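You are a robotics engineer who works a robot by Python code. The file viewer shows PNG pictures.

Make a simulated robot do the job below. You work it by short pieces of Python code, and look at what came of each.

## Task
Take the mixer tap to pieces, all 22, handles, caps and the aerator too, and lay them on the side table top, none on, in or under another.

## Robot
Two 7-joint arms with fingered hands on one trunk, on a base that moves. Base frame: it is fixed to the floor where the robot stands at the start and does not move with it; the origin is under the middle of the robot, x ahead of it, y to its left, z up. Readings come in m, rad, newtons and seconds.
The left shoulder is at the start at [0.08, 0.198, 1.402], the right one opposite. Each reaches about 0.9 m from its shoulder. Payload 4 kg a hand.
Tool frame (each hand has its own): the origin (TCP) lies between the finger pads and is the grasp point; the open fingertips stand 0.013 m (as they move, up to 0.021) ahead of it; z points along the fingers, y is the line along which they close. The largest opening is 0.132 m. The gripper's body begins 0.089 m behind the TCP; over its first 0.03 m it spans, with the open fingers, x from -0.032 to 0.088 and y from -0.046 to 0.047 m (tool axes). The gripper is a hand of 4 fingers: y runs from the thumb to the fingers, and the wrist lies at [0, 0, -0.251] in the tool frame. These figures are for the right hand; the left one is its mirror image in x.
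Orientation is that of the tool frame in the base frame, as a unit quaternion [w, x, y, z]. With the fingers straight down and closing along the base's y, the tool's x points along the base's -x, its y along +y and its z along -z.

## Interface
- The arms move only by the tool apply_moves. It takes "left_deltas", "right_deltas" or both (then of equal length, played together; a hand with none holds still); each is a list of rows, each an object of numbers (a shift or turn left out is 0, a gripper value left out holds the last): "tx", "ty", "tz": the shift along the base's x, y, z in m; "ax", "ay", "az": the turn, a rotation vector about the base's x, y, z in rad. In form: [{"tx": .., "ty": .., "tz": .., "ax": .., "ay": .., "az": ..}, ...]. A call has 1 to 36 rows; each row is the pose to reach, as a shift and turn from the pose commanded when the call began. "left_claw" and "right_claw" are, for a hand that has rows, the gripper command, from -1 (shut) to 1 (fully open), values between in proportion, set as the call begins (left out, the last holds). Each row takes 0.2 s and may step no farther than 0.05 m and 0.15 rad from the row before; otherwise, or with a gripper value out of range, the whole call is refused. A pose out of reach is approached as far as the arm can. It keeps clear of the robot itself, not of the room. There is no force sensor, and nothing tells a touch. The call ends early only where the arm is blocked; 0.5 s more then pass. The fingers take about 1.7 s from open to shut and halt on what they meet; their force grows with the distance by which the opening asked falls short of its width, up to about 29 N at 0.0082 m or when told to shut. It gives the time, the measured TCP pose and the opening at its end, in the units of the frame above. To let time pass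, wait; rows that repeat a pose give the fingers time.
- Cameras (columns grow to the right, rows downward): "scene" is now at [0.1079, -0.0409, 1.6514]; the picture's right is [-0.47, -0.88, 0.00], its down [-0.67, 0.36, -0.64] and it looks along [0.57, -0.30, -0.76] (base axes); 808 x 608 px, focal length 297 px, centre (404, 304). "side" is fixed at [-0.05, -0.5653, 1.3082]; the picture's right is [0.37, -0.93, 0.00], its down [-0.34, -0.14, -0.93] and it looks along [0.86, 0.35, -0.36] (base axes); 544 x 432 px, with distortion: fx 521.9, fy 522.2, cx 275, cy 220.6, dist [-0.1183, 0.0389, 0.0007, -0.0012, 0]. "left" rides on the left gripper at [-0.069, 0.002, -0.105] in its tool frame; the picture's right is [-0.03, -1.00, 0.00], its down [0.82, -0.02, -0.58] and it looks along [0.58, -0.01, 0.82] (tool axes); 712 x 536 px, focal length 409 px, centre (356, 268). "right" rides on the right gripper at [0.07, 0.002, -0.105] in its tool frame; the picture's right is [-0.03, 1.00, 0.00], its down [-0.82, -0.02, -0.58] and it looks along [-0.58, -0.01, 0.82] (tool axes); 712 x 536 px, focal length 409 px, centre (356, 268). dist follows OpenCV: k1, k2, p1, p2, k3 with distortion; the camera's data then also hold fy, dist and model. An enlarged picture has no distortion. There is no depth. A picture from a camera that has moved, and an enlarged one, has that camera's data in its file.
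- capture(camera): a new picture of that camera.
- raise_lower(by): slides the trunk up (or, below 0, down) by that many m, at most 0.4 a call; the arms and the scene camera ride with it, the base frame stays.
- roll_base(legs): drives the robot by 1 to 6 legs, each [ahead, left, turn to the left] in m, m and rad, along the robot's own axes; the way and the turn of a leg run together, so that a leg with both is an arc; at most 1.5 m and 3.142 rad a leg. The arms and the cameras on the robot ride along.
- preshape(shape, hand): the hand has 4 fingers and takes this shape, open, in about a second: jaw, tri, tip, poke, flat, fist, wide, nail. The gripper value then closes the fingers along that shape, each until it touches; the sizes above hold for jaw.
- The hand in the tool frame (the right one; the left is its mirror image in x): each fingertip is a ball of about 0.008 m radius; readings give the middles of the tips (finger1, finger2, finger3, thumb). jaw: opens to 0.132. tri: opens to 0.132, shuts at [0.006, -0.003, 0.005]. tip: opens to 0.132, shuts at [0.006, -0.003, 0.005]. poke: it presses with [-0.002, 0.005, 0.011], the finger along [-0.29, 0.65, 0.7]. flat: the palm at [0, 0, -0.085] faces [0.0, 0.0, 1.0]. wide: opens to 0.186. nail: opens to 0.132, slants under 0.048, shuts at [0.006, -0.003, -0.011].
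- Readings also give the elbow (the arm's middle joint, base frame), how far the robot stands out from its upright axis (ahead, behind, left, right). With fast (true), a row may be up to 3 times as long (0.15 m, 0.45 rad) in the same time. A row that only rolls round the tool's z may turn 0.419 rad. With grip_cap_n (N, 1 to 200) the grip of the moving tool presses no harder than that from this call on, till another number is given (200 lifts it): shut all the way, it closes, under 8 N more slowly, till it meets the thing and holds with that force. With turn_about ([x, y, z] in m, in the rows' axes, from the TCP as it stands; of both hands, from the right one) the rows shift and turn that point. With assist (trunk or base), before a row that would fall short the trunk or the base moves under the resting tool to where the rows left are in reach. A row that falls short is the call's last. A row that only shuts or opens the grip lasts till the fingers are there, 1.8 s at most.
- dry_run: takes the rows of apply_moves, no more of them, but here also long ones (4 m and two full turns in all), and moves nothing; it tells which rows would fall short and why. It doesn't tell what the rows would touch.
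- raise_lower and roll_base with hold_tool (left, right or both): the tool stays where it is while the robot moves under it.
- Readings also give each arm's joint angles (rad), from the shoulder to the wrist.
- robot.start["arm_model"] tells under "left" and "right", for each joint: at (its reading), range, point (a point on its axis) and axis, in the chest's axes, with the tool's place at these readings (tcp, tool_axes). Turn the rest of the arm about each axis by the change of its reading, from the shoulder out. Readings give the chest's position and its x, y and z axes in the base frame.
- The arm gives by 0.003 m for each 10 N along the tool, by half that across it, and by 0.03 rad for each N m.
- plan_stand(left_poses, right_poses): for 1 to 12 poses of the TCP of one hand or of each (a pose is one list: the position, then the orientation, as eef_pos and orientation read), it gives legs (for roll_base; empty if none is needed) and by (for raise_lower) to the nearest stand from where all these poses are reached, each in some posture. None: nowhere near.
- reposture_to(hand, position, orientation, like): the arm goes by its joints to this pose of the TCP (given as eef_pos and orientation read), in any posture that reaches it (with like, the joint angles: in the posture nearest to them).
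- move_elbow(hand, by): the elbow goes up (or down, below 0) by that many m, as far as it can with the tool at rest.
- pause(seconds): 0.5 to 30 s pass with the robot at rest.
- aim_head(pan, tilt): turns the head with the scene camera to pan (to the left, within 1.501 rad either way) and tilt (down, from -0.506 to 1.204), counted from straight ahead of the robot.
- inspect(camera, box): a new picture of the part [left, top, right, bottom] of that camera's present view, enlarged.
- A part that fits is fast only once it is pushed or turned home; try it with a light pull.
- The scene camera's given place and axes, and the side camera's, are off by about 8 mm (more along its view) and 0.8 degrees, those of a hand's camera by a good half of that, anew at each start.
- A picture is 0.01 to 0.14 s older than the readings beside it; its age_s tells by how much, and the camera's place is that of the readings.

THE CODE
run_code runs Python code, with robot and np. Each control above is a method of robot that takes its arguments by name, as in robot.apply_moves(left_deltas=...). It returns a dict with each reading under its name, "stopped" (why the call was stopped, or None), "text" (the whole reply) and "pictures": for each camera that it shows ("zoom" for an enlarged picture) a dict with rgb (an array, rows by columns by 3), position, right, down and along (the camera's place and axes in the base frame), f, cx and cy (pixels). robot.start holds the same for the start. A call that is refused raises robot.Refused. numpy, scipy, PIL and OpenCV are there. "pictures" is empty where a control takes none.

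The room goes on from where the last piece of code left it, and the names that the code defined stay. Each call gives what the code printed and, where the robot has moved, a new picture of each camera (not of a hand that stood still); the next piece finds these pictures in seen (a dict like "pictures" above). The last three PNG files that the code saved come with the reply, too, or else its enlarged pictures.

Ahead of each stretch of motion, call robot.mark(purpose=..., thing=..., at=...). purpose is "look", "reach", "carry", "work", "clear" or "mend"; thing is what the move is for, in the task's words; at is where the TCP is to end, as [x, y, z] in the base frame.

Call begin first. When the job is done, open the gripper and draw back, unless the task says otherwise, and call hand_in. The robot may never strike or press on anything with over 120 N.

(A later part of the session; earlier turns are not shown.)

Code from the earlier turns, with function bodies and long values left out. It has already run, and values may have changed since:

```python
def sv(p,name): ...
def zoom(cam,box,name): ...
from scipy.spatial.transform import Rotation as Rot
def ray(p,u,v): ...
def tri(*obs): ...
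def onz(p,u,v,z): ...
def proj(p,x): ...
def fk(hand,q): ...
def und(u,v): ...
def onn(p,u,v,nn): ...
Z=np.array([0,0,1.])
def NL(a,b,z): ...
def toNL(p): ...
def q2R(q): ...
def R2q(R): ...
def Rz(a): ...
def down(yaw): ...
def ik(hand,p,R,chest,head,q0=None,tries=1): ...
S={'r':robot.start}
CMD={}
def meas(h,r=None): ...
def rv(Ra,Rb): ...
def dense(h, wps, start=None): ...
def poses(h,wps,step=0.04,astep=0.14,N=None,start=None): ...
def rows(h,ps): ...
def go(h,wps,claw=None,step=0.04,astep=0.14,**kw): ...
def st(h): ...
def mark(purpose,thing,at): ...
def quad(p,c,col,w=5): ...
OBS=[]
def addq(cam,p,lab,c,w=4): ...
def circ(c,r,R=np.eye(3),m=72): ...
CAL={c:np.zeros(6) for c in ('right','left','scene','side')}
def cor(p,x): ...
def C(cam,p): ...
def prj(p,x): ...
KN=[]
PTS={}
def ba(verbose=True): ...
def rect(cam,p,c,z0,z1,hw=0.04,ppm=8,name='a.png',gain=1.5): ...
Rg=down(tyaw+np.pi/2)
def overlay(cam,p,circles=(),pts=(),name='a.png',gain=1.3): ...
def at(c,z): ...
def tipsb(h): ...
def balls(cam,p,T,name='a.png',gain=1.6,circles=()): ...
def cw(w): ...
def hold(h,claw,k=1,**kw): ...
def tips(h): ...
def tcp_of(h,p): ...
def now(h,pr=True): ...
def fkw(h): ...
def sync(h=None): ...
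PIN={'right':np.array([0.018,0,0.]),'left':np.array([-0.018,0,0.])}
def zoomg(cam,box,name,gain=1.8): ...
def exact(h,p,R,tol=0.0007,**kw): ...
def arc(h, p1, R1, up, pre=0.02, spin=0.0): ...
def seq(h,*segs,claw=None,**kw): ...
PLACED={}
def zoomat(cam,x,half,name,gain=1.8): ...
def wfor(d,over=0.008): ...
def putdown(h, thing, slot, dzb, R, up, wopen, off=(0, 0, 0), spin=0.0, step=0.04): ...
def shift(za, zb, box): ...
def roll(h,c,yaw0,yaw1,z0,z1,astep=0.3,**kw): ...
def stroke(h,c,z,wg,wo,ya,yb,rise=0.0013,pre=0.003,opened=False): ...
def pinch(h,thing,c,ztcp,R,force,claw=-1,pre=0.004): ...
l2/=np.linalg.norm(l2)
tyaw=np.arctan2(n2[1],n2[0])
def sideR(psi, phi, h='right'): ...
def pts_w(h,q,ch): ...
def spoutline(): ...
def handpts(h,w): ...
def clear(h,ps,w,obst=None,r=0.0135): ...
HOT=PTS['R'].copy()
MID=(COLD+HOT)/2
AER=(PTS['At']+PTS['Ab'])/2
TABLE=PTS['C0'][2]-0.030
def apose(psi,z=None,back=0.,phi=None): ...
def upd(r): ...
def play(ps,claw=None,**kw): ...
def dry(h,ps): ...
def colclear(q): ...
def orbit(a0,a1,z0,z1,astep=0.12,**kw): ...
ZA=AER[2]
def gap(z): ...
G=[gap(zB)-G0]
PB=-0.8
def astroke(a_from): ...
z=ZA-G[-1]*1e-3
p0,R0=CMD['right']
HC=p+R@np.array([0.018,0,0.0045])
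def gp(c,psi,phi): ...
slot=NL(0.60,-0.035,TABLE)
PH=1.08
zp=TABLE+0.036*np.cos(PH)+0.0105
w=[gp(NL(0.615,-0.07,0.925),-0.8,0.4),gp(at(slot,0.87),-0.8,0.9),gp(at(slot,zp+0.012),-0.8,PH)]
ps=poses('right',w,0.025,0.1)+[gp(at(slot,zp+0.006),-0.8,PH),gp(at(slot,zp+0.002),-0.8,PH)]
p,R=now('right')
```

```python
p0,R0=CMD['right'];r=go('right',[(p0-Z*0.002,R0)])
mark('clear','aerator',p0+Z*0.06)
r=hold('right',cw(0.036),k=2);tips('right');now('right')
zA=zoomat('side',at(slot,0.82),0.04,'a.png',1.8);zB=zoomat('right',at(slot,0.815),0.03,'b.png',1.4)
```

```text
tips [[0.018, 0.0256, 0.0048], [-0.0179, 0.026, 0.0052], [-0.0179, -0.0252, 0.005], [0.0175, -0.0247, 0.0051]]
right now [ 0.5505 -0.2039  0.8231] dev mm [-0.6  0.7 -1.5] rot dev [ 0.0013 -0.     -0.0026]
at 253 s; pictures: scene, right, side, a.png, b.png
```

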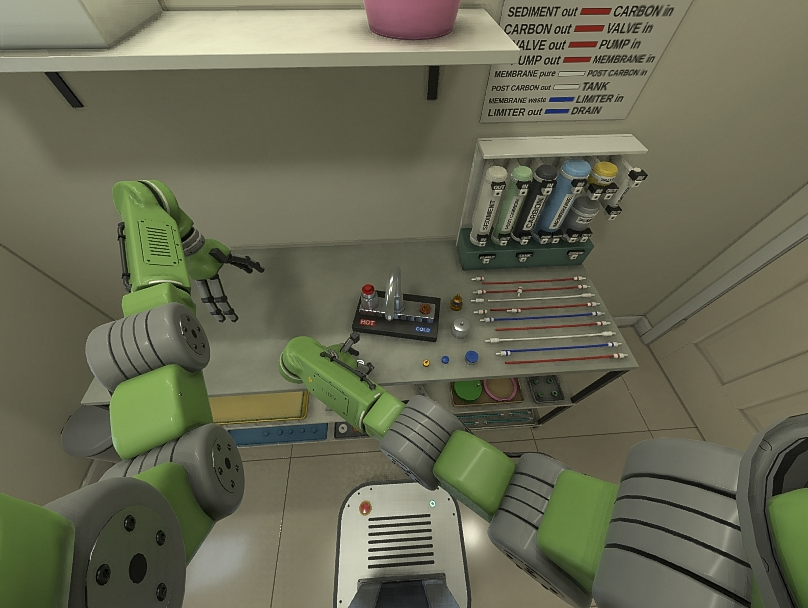

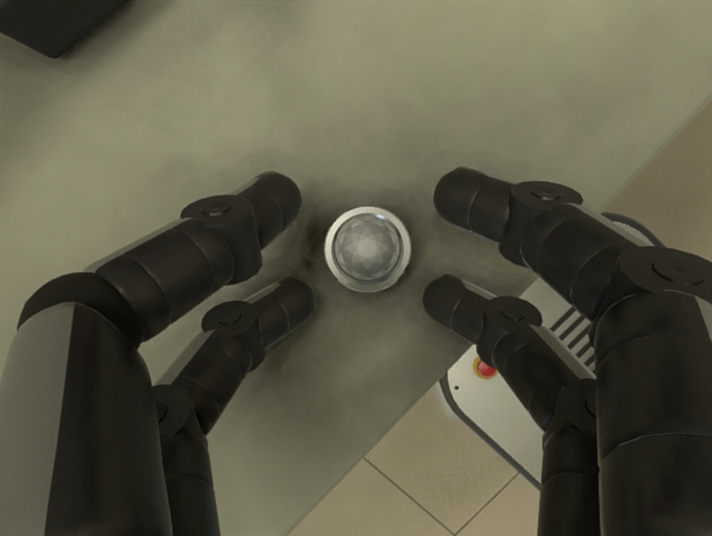

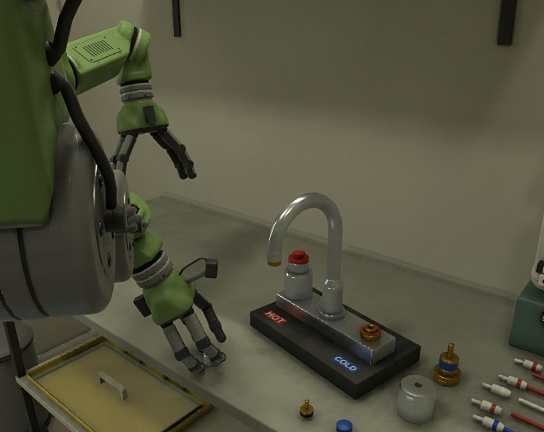

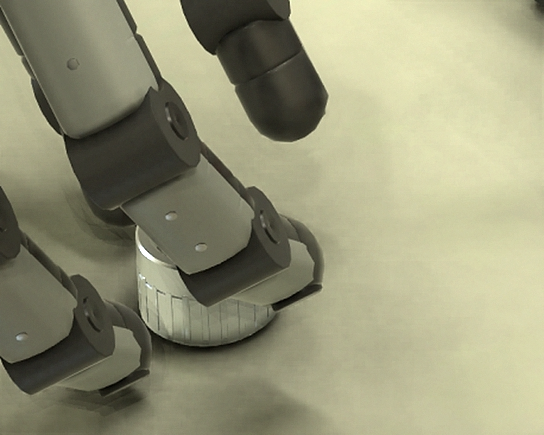

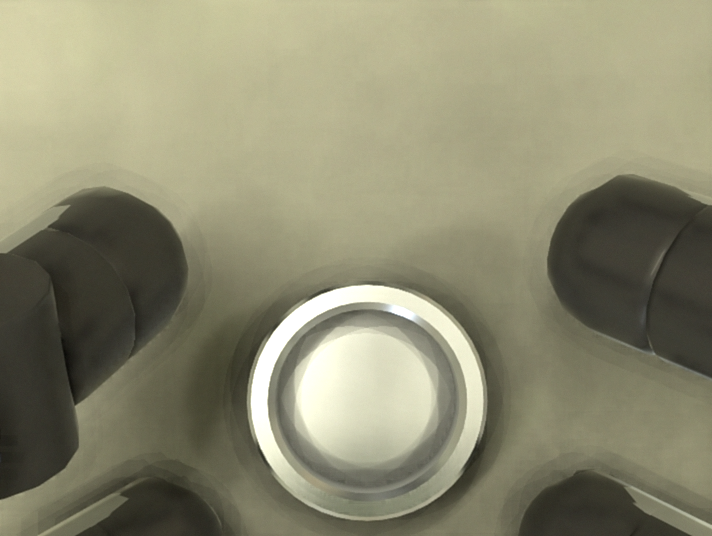

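```python
sync()
p0,R0=CMD['right']
pk=NL(0.585,-0.345,1.0)
Rm=Rot.from_rotvec(0.5*rv(Rg,R0)).as_matrix()@R0
psR=poses('right',[(p0-R0[:,2]*0.04+Z*0.02,R0),(NL(0.52,-0.02,0.93),Rot.from_rotvec(0.3*rv(Rg,R0)).as_matrix()@R0),(NL(0.50,-0.13,0.96),Rot.from_rotvec(0.65*rv(Rg,R0)).as_matrix()@R0),(NL(0.53,-0.26,0.99),Rg),(pk,Rg)],0.04)
RgL=down(tyaw+np.pi/2)
psL=poses('left',[(NL(0.67,0.04,1.05),RgL)],N=len(psR))
print(clear('right',psR,0.036),dry('right',psR),dry('left',psL))
ch=NL(0.205,-0.07,1.33)
for p,R in ((at(HOT,0.87),RgL),(at(HOT,0.97),RgL),(at(MID,0.97),sideR(tyaw-np.pi/2,0,'left')),(at(MID,1.08),sideR(tyaw-np.pi/2,0,'left'))): print(ik('left',p,R,ch,-0.318,S['r']['left_joint angles'],tries=4))
```

```text
(array([0.077, 0.082, 0.088, 0.097, 0.074, 0.058, 0.061, 0.056, 0.073,
       0.106, 0.135, 0.162, 0.187]), np.float64(0.836)) every row is in reach every row is in reach
(np.float64(0.0), array([-0.37,  0.29,  0.85,  0.51,  2.46,  2.03, -0.51]))
(np.float64(0.0), array([-0.37,  0.29,  1.07,  0.49,  2.26,  2.36, -0.71]))
(np.float64(0.1187), array([-0.12,  0.34, -0.21,  1.71, -2.34,  1.62, -2.97]))
(np.float64(0.0839), array([-0.08,  0.46, -0.21,  1.78, -2.28,  1.79, -2.97]))
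at 253 s; pictures: scene, side
```

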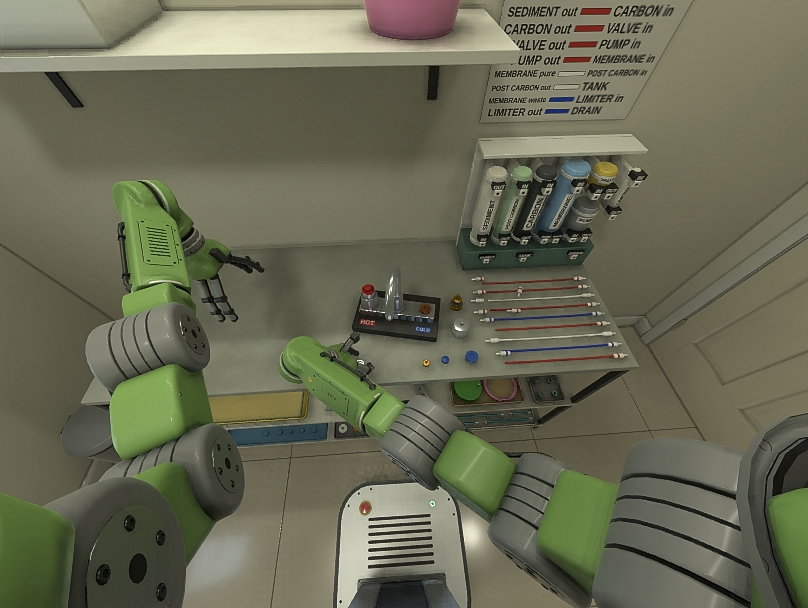

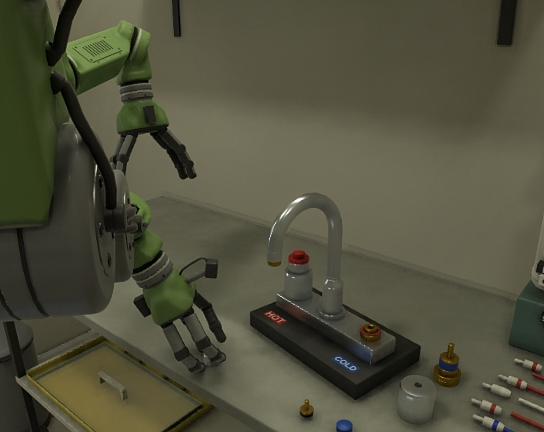

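```python
for z in (0.97,1.08):
  for cz in (1.33,1.27): print(z,cz,ik('left',at(MID,z),sideR(tyaw-np.pi/2,0,'left'),NL(0.205,-0.07,cz),-0.318,[0,0.5,0.3,0.5,1.0,2.4,1.0]))
mark('clear','aerator',pk)
r=play({'right':psR,'left':psL},{'left':cw(0.036)})
mark('reach','hot cap',at(HOT,0.97))
r=upd(robot.roll_base(legs=[[0.09,0.05,0.0]]));print(r['robot x, y, heading'],toNL(np.array(r['chest position'])))
r=upd(robot.raise_lower(by=-0.05));sync();st('left');st('right')
tH=at(HOT,0.968)-RgL@PIN['left']
r=go('left',[(at(tH,0.99)+l2*0.03,RgL),(tH,RgL)],step=0.03);st('left');now('left')
zA=zoomat('left',at(HOT,0.93),0.03,'a.png',1.3);overlay('left',zA,[(at(HOT,0.930),0.018),(at(HOT,0.9372),0.011)],[HOT],name='a.png')
zB=zoomg('left',[200,90,520,330],'b.png');p,R=now('left');balls('left',zB,[p+R@np.array(t) for t in S['r']['left_fingertips']],'b.png')
```

```text
0.97 1.33 (np.float64(0.1462), array([-0.08,  1.07, -0.21,  0.59,  2.83,  2.83,  1.57]))
0.97 1.27 (np.float64(0.1429), array([-0.08,  1.27, -0.21,  0.32,  2.83,  2.83,  1.5 ]))
1.08 1.33 (np.float64(0.142), array([-0.08,  1.43, -0.21,  0.11,  2.83,  2.83,  1.46]))
1.08 1.27 (np.float64(0.142), array([-0.09,  1.7 , -0.42,  0.06,  2.83,  2.83,  1.47]))
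[0.1711, -0.1272, -0.318] [ 0.2127 -0.0692  1.3755]
left t 260.2 pos [ 0.7496 -0.153   1.0012] NL [0.7599 0.089  1.0012] dev mm [-0.8 -0.1 -0.5] rot dev [ 0.001 -0.001  0.001] w 0.0355 q [-0.08, 0.033, 1.419, 0.494, 2.131, 2.529, -1.117]
right t 260.2 pos [ 0.5507 -0.4941  0.9516] NL [ 0.6776 -0.2971  0.9516] dev mm [-0.4  0.1  1.8] rot dev [0.001 0.001 0.   ] w 0.0365 q [0.073, -0.456, 1.559, 0.817, 2.175, 2.478, -0.85]
left t 262.4 pos [ 0.7036 -0.3121  0.9664] NL [ 0.7659 -0.0765  0.9664] dev mm [-0.8 -0.4 -1.6] rot dev [ 0.004 -0.002  0.007] w 0.0355 q [-0.4, 0.281, 1.033, 0.571, 2.22, 2.412, -0.709]
left now [ 0.7039 -0.3119  0.9663] dev mm [-0.5 -0.2 -1.7] rot dev [0.0023 0.0011 0.0017]
left now [ 0.7039 -0.3119  0.9663] dev mm [-0.5 -0.2 -1.7] rot dev [0.0023 0.0011 0.0017]
at 262 s; pictures: scene, right, left, side, a.png, b.png
```

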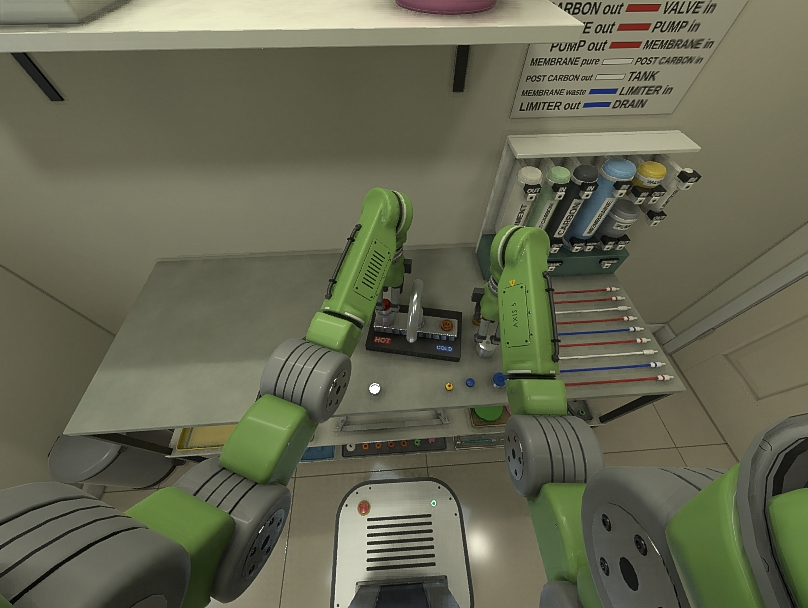

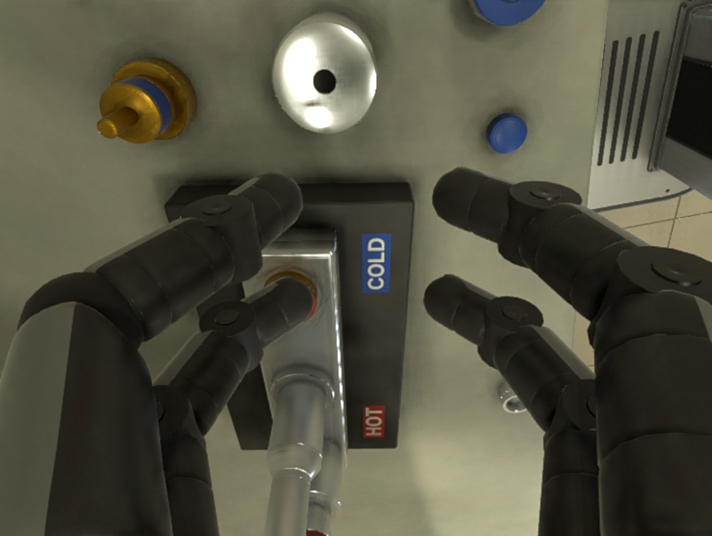

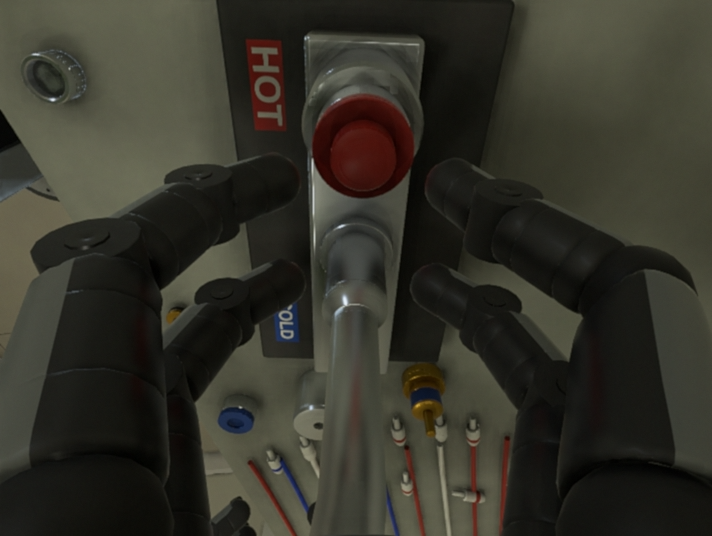

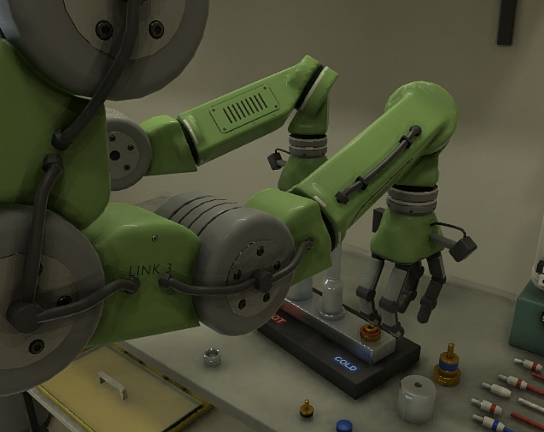

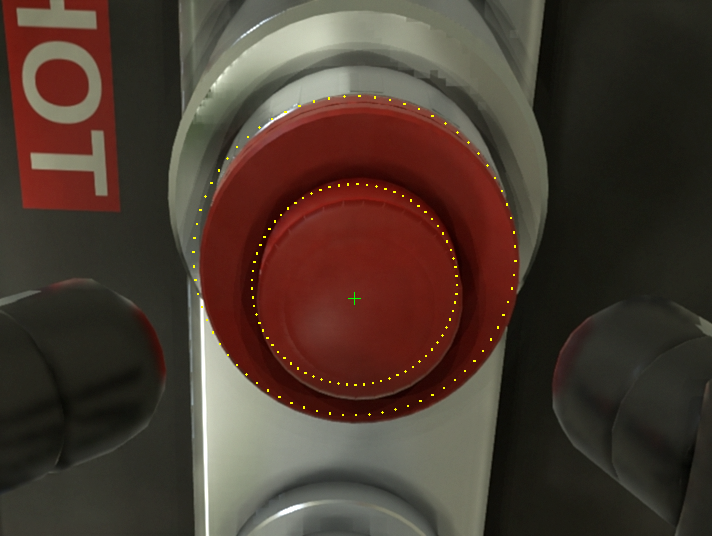

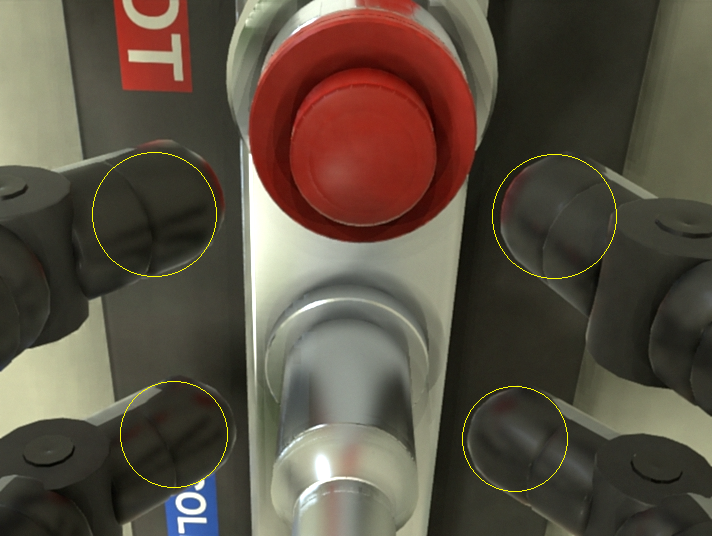

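```python
lv=seen['left'];addq('left',lv,'H',[(281,40),(285,130),(254,130),(245,38)],3)
OBS.append(('left',zA,'R',360,309,2.5))
KN.append(('left',zB,p+R@[-0.018,0,0.005],362.5,211,2.5,5));KN.append(('left',zB,p+R@[0.018,0,0.005],351,435,2.5,5))
ba(False);print({k:(v*1e3).round(1) for k,v in CAL.items()},PTS['B'],PTS['R'])
HOT=PTS['R'].copy();COLD=PTS['B'].copy();MID=(HOT+COLD)/2
def fitc(cam,p,pts,z):
    X=np.array([onz(C(cam,p),u,v,z) for u,v in pts])[:,:2];s=np.linalg.lstsq(np.c_[2*X,np.ones(len(X))],(X**2).sum(1),rcond=None)[0]
    return np.array([s[0],s[1],z]),np.sqrt(s[2]+s[0]**2+s[1]**2)
c,rr=fitc('left',zA,[(200,268),(517,268),(358,422),(358,109),(245,376),(473,376)],0.930);print(c,rr,(c-HOT)[:2]*1e3)
HOTL=at(c,HOT[2])
for z in (0.97,1.08): print(ik('left',at(MID,z),sideR(tyaw-np.pi/2,0,'left'),NL(0.21,-0.07,1.325),-0.318,[0,0.5,0.3,0.5,2.0,-2.4,0.4]))
t=pinch('left','hot cap',HOTL,0.9435,RgL,12)
zB=zoomat('left',at(HOT,0.935),0.022,'b.png',1.6);zC=zoomat('right',at(HOT,0.935),0.04,'c.png',1.6);zA=zoomat('scene',at(HOT,0.935),0.04,'a.png',1.6)
```

```text
{'right': array([-3.5, -1.9,  6.3,  3.8,  1.1,  2.6]), 'left': array([-0.4,  3. ,  2. , 10. , -5.7, -2.9]), 'scene': array([ 5.4, -0.3, 17.2, -4.2,  7.4,  3.2]), 'side': array([-4.4,  1.6,  0.2,  7.3, -2.2,  5.3])} [ 0.62945053 -0.44345714  0.94037263] [ 0.71288794 -0.29675394  0.94036441]
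[ 0.71282929 -0.29708482  0.93      ] 0.017849712583128938 [-0.0586464  -0.33087942]
(np.float64(0.0), array([-0.05,  0.54,  0.27,  0.45,  2.26, -2.12,  0.43]))
(np.float64(0.0), array([-0.05,  0.32,  0.61,  0.71,  2.32, -2.13,  0.81]))
left now [ 0.7055 -0.3126  0.9436] dev mm [1.5 0.1 0.1] rot dev [-0.0083 -0.0029 -0.0053]
 tips [[-0.0181, 0.0219, 0.0062], [0.0176, 0.0131, 0.0056], [0.0176, -0.0125, 0.0049], [-0.0177, -0.0197, 0.005]]
left now [ 0.7036 -0.3133  0.9445] dev mm [-0.4 -0.5  1. ] rot dev [-0.0085 -0.0049 -0.0052]
at 265 s; pictures: scene, left, side, b.png, c.png, a.png
```

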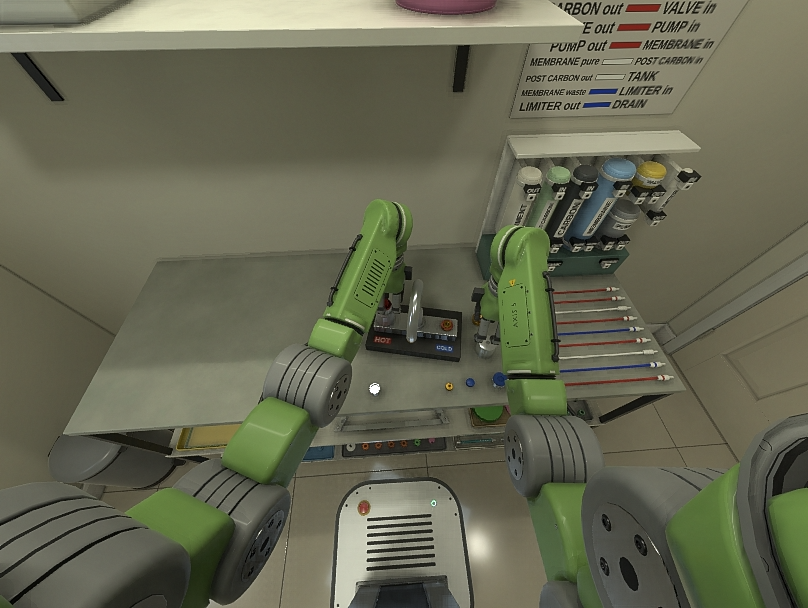

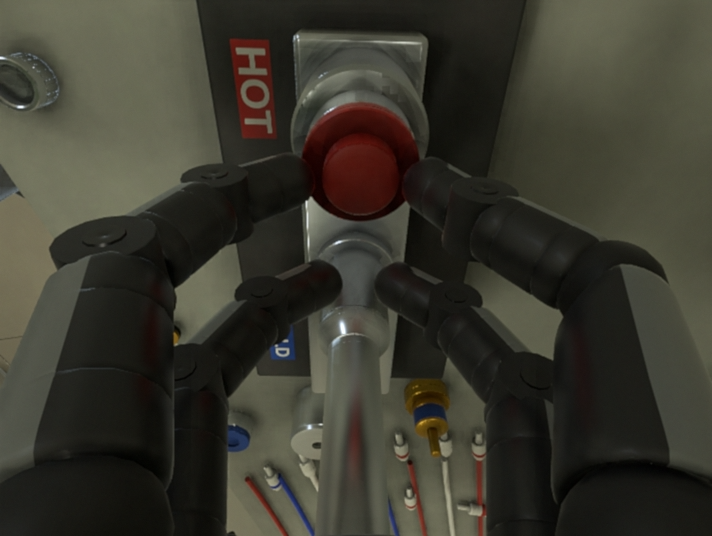

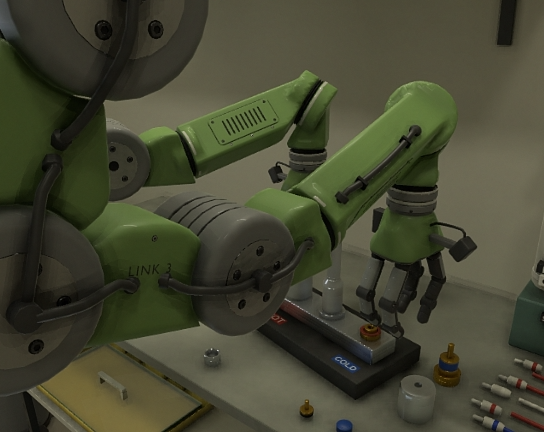

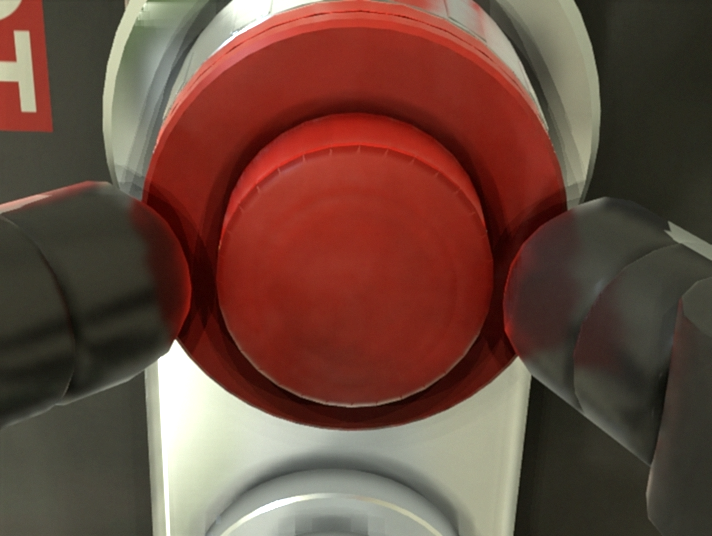

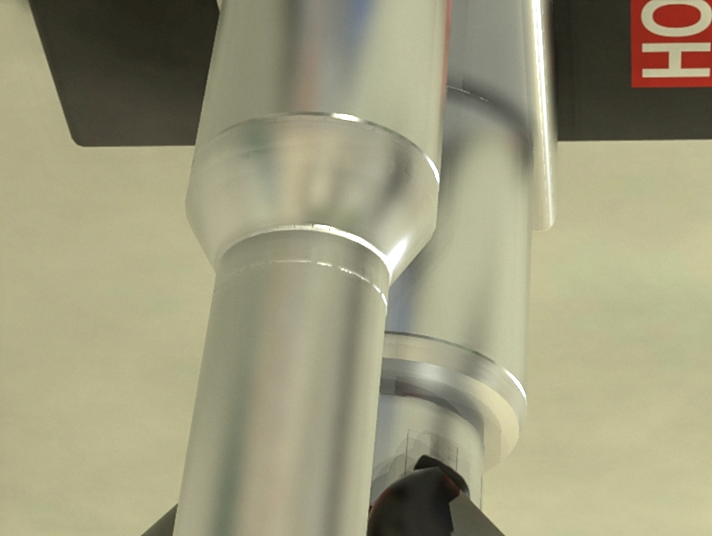

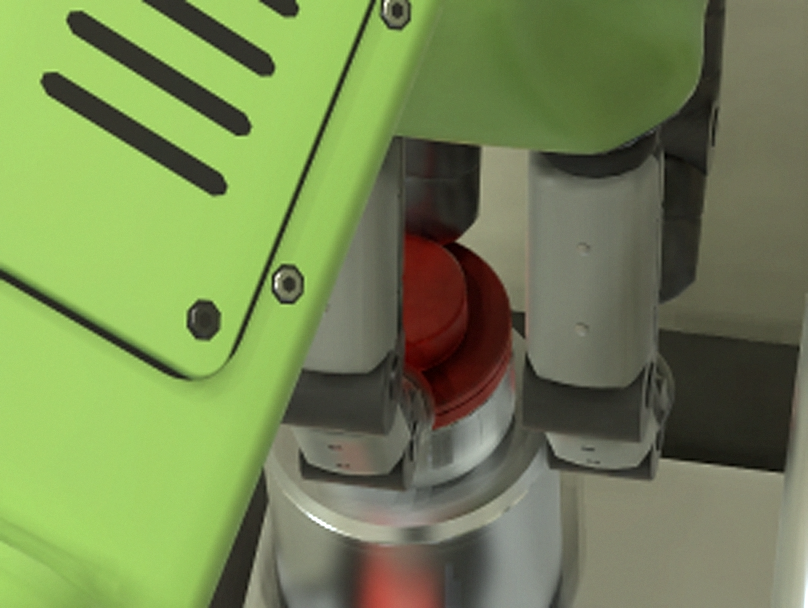

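```python
zB=zoomat('left',at(HOT,0.935),0.03,'b.png',1.8);now('left')
```

```text
left now [ 0.7036 -0.3133  0.9445] dev mm [-0.4 -0.5  1. ] rot dev [-0.0085 -0.0049 -0.0052]
at 265 s; pictures: b.png
```

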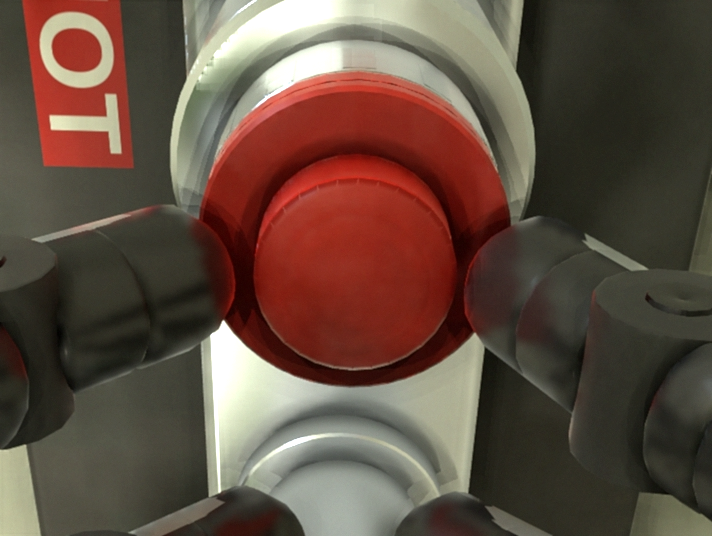

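```python
p0=CMD['left'][0]
r=play({'left':[(p0+Z*0.0015,RgL)]*3});tips('left');now('left')
zB=zoomat('left',at(HOT,0.935),0.03,'b.png',1.8)
```

```text
tips [[-0.0182, 0.0192, 0.005], [0.0181, 0.0063, 0.0043], [0.0182, -0.0064, 0.0036], [-0.0182, -0.0158, 0.0059]]
left now [ 0.7038 -0.3128  0.946 ] dev mm [-0.2 -0.1  1. ] rot dev [-0.0064 -0.0028 -0.0059]
at 266 s; pictures: scene, left, side, b.png
```

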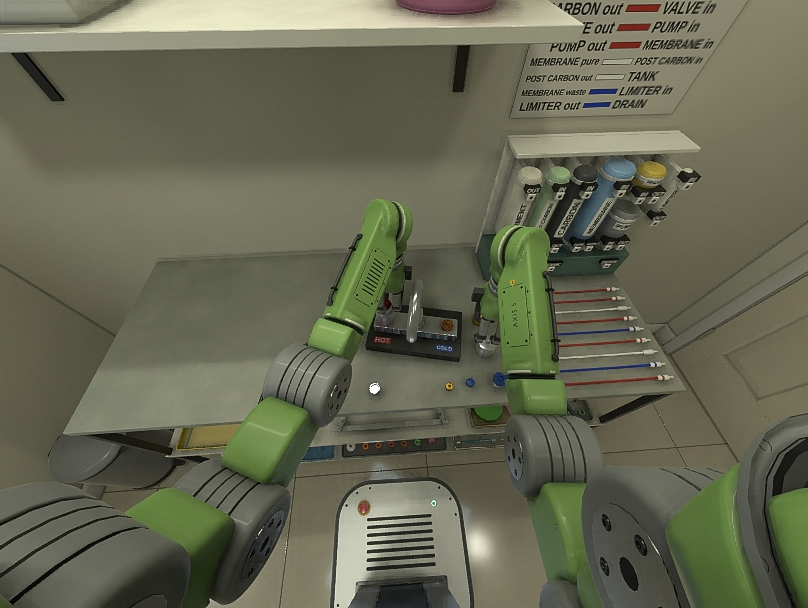

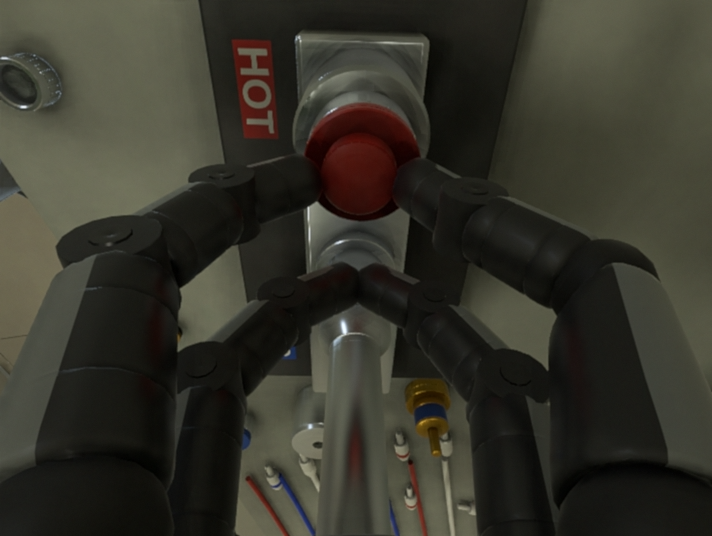

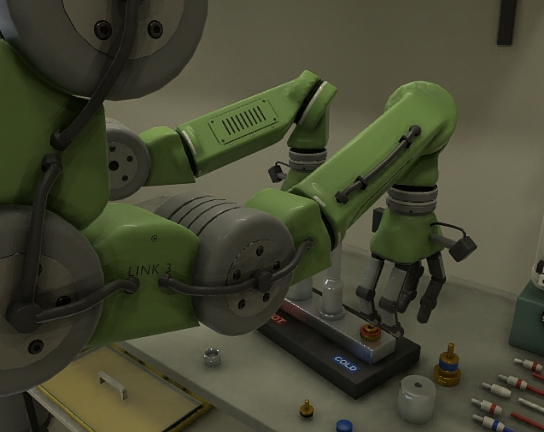

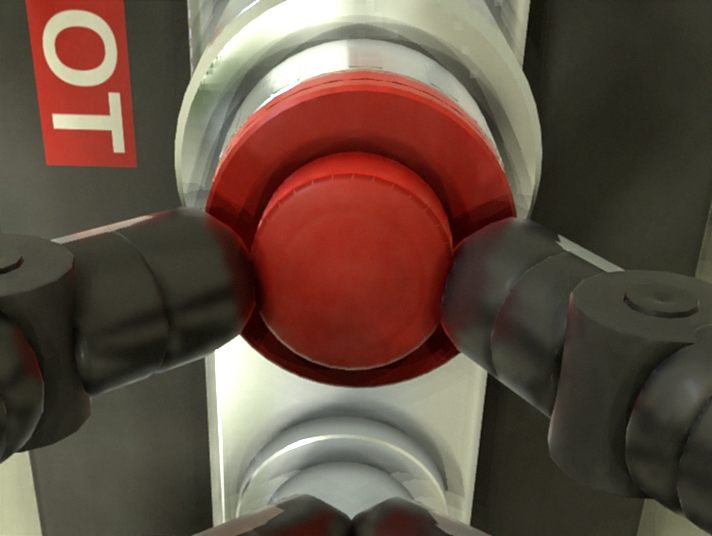

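```python
mark('work','hot cap',p0+Z*0.016)
r=go('left',[(p0+Z*0.016,RgL)],step=0.003);tips('left');now('left')
zB=zoomat('left',at(HOT,0.945),0.03,'b.png',1.8)
```

```text
tips [[-0.0182, 0.0183, 0.005], [0.0175, 0.0058, 0.005], [0.0186, -0.0065, 0.0047], [-0.0179, -0.015, 0.0039]]
left now [ 0.7063 -0.3134  0.9599] dev mm [ 2.3 -0.7  0.4] rot dev [-0.0094 -0.0048 -0.0066]
at 267 s; pictures: scene, left, side, b.png
```

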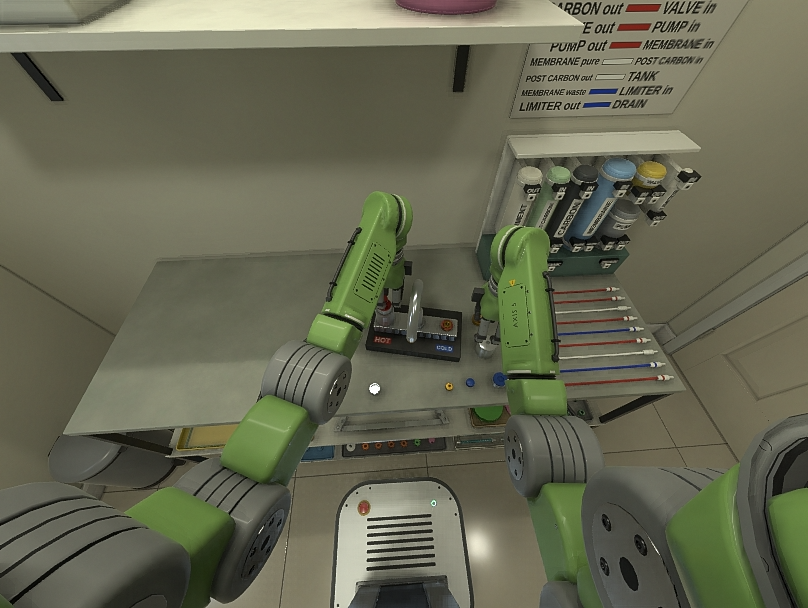

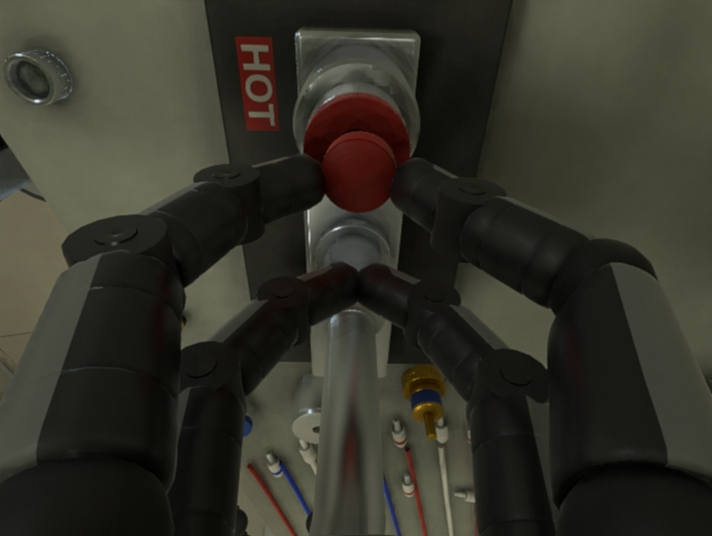

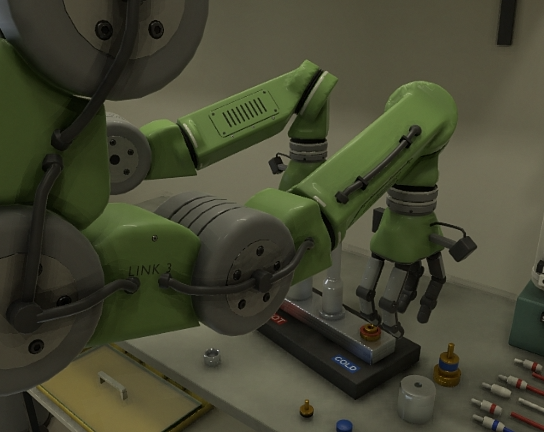

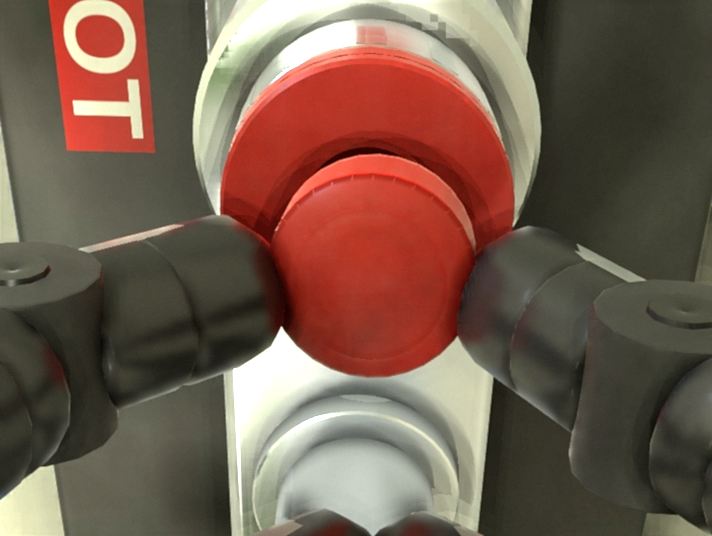

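```python
putdown('left','hot cap',NL(0.59,0.05,TABLE),0.0205,RgL,0.975,0.046,off=PIN['left'],step=0.035)
zA=zoomat('left',at(PLACED['hot cap'],0.81),0.03,'a.png',1.8)
def grab4(h,thing,c,ztcp,R,up,w,force,wopen=None,above=0.03,spin=0.):
    t=at(c,ztcp);mark('reach',thing,t)
    seq(h,(arc(h,t+Z*above,R,up,spin=spin),0.04),([(t+Z*0.004,R)],0.013),claw=None if wopen is None else cw(wopen))
    sync(h);go(h,[(t,R)]);now(h)
    hold(h,cw(w),grip_cap_n=force);tips(h);now(h);return t
t=grab4('left','hot handle',HOTL,0.9215,RgL,0.97,wfor(0.036),16)
mark('work','hot handle',t+Z*0.035)
r=go('left',[(t+Z*0.035,RgL)],step=0.008);tips('left');now('left')
zB=zoomat('left',at(HOT,0.95),0.035,'b.png',1.8);zC=zoomat('right',at(HOT,0.93),0.06,'c.png',1.5)
```

```text
left now [ 0.5681 -0.1532  0.8211] dev mm [-0.6 -0.3 -1.1] rot dev [ 0.0031 -0.0026  0.0034]
 tips [[-0.0182, 0.0183, 0.005], [0.0175, 0.0058, 0.005], [0.0186, -0.0065, 0.0047], [-0.0178, -0.0144, 0.0041]]
left now [ 0.7144 -0.2983  0.9227] dev mm [ 1.6 -1.2  1.2] rot dev [-0.0016  0.0007 -0.0045]
 tips [[-0.0182, 0.0144, 0.0041], [0.0185, 0.0126, 0.0026], [0.0181, -0.0126, 0.003], [-0.0187, -0.014, 0.0034]]
left now [ 0.7132 -0.2964  0.9218] dev mm [0.4 0.7 0.3] rot dev [-0.0004  0.0034 -0.0034]
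 tips [[-0.0182, 0.0144, 0.0041], [0.0176, 0.011, 0.0027], [0.018, -0.0117, 0.0032], [-0.0187, -0.014, 0.0034]]
left now [ 0.7126 -0.2976  0.9573] dev mm [-0.2 -0.5  0.8] rot dev [-0.0014  0.001  -0.0057]
at 280 s; pictures: scene, left, side, a.png, b.png, c.png
```

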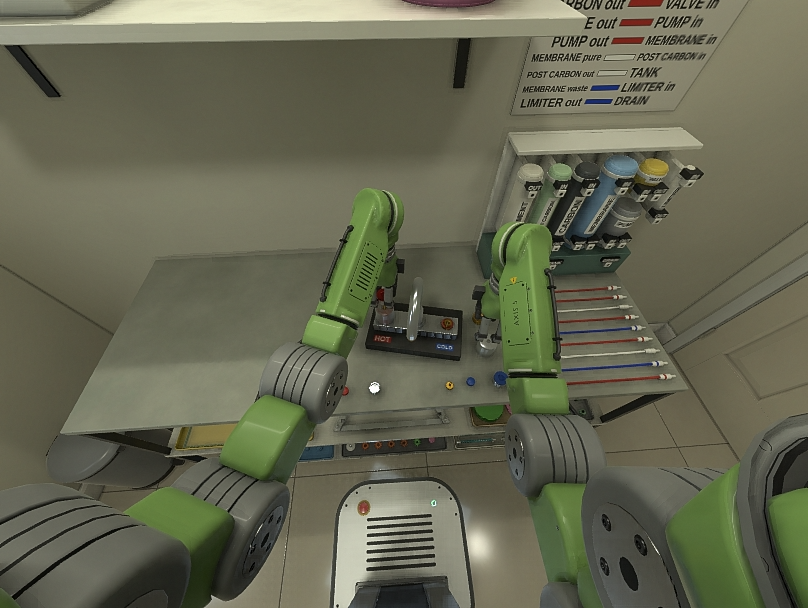

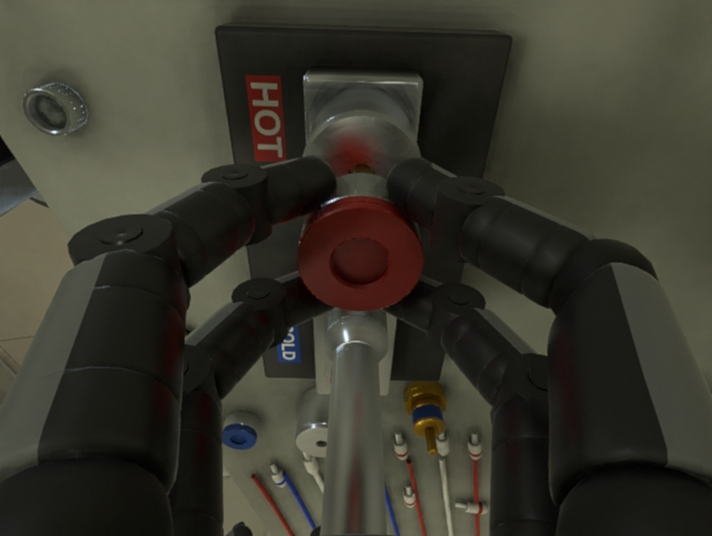

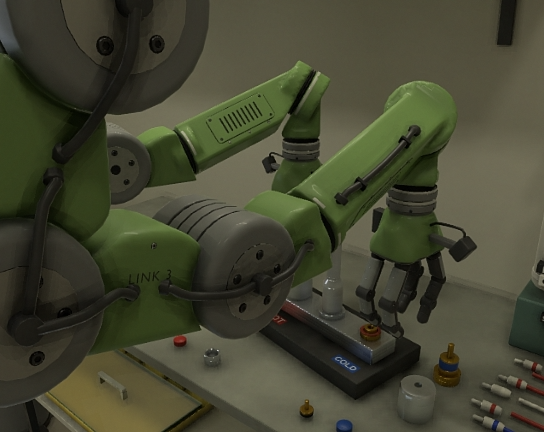

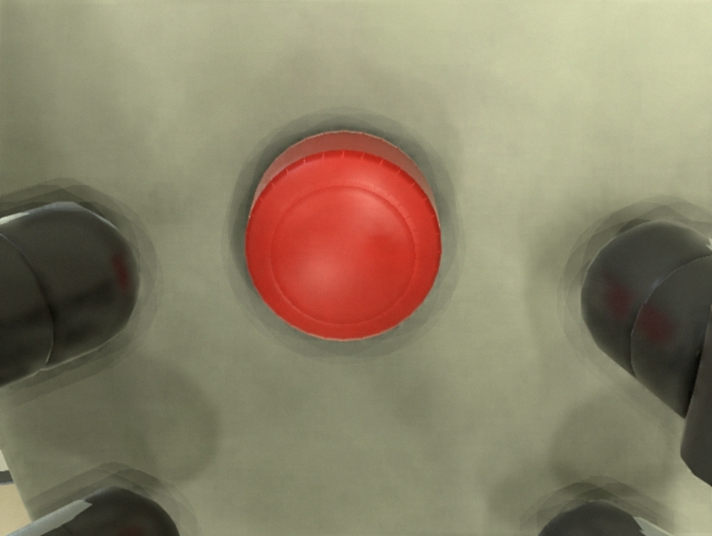

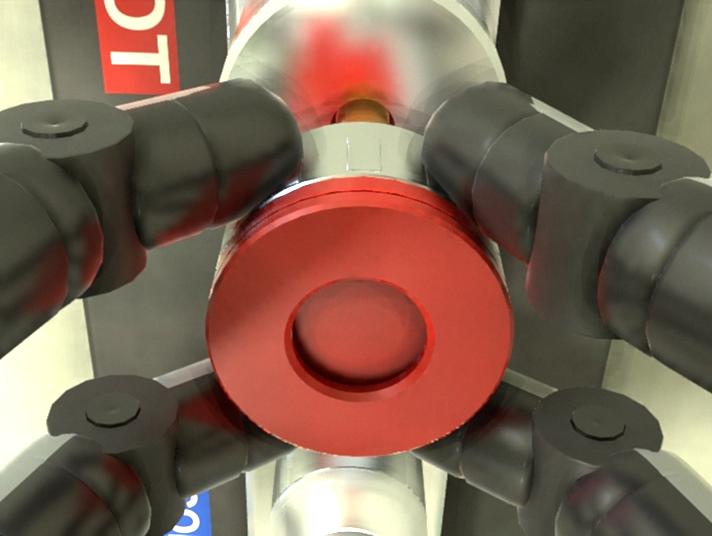

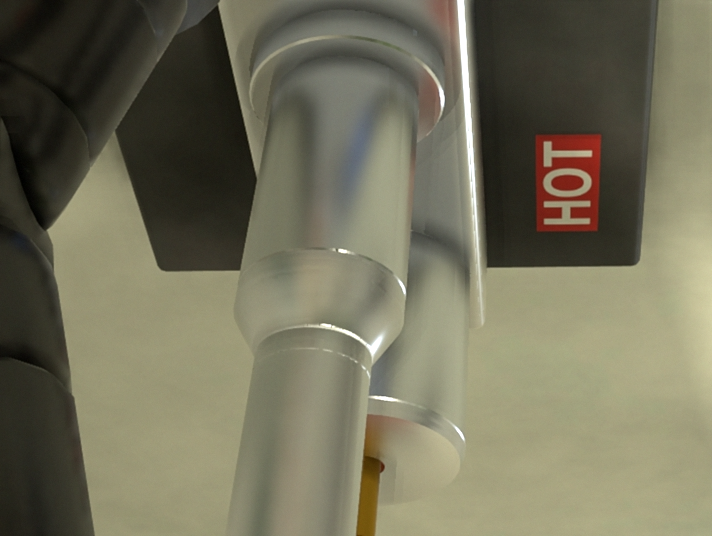

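```python
putdown('left','hot handle',NL(0.59,0.12,TABLE),0.0152,RgL,0.97,0.052)
t=grab4('left','hot sleeve',HOTL,0.8935,RgL,0.955,0.024,20,above=0.045)
mark('work','hot sleeve',t+Z*0.078)
r=seq('left',([(t+Z*0.008,RgL)],0.004),([(t+Z*0.078,RgL)],0.013));tips('left');now('left')
zB=zoomat('left',at(HOT,0.93),0.05,'b.png',1.8);zC=zoomat('right',at(HOT,0.91),0.06,'c.png',1.5)
```

```text
left now [ 0.5973 -0.0701  0.8174] dev mm [-0.4 -0.5  0.5] rot dev [-0.0011  0.0012 -0.0047]
 tips [[-0.0182, 0.0144, 0.0041], [0.0176, 0.011, 0.0027], [0.018, -0.0117, 0.0032], [-0.0187, -0.014, 0.0034]]
left now [ 0.7128 -0.2974  0.8928] dev mm [-0.  -0.3 -0.7] rot dev [ 0.0017 -0.0009  0.0039]
 tips [[-0.0183, 0.0221, 0.0034], [0.0177, 0.0218, 0.0049], [0.0176, -0.0225, 0.0043], [-0.0191, -0.0228, 0.0044]]
left now [ 0.714  -0.2977  0.8938] dev mm [ 1.2 -0.6  0.3] rot dev [ 0.0002 -0.0016  0.0041]
 tips [[-0.0183, 0.0221, 0.0034], [0.0177, 0.0218, 0.0049], [0.0176, -0.0225, 0.0043], [-0.019, -0.0235, 0.0042]]
left now [ 0.7122 -0.2962  0.972 ] dev mm [-0.6  0.9  0.5] rot dev [ 0.0001 -0.0018  0.0045]
at 294 s; pictures: scene, left, side, b.png, c.png
```

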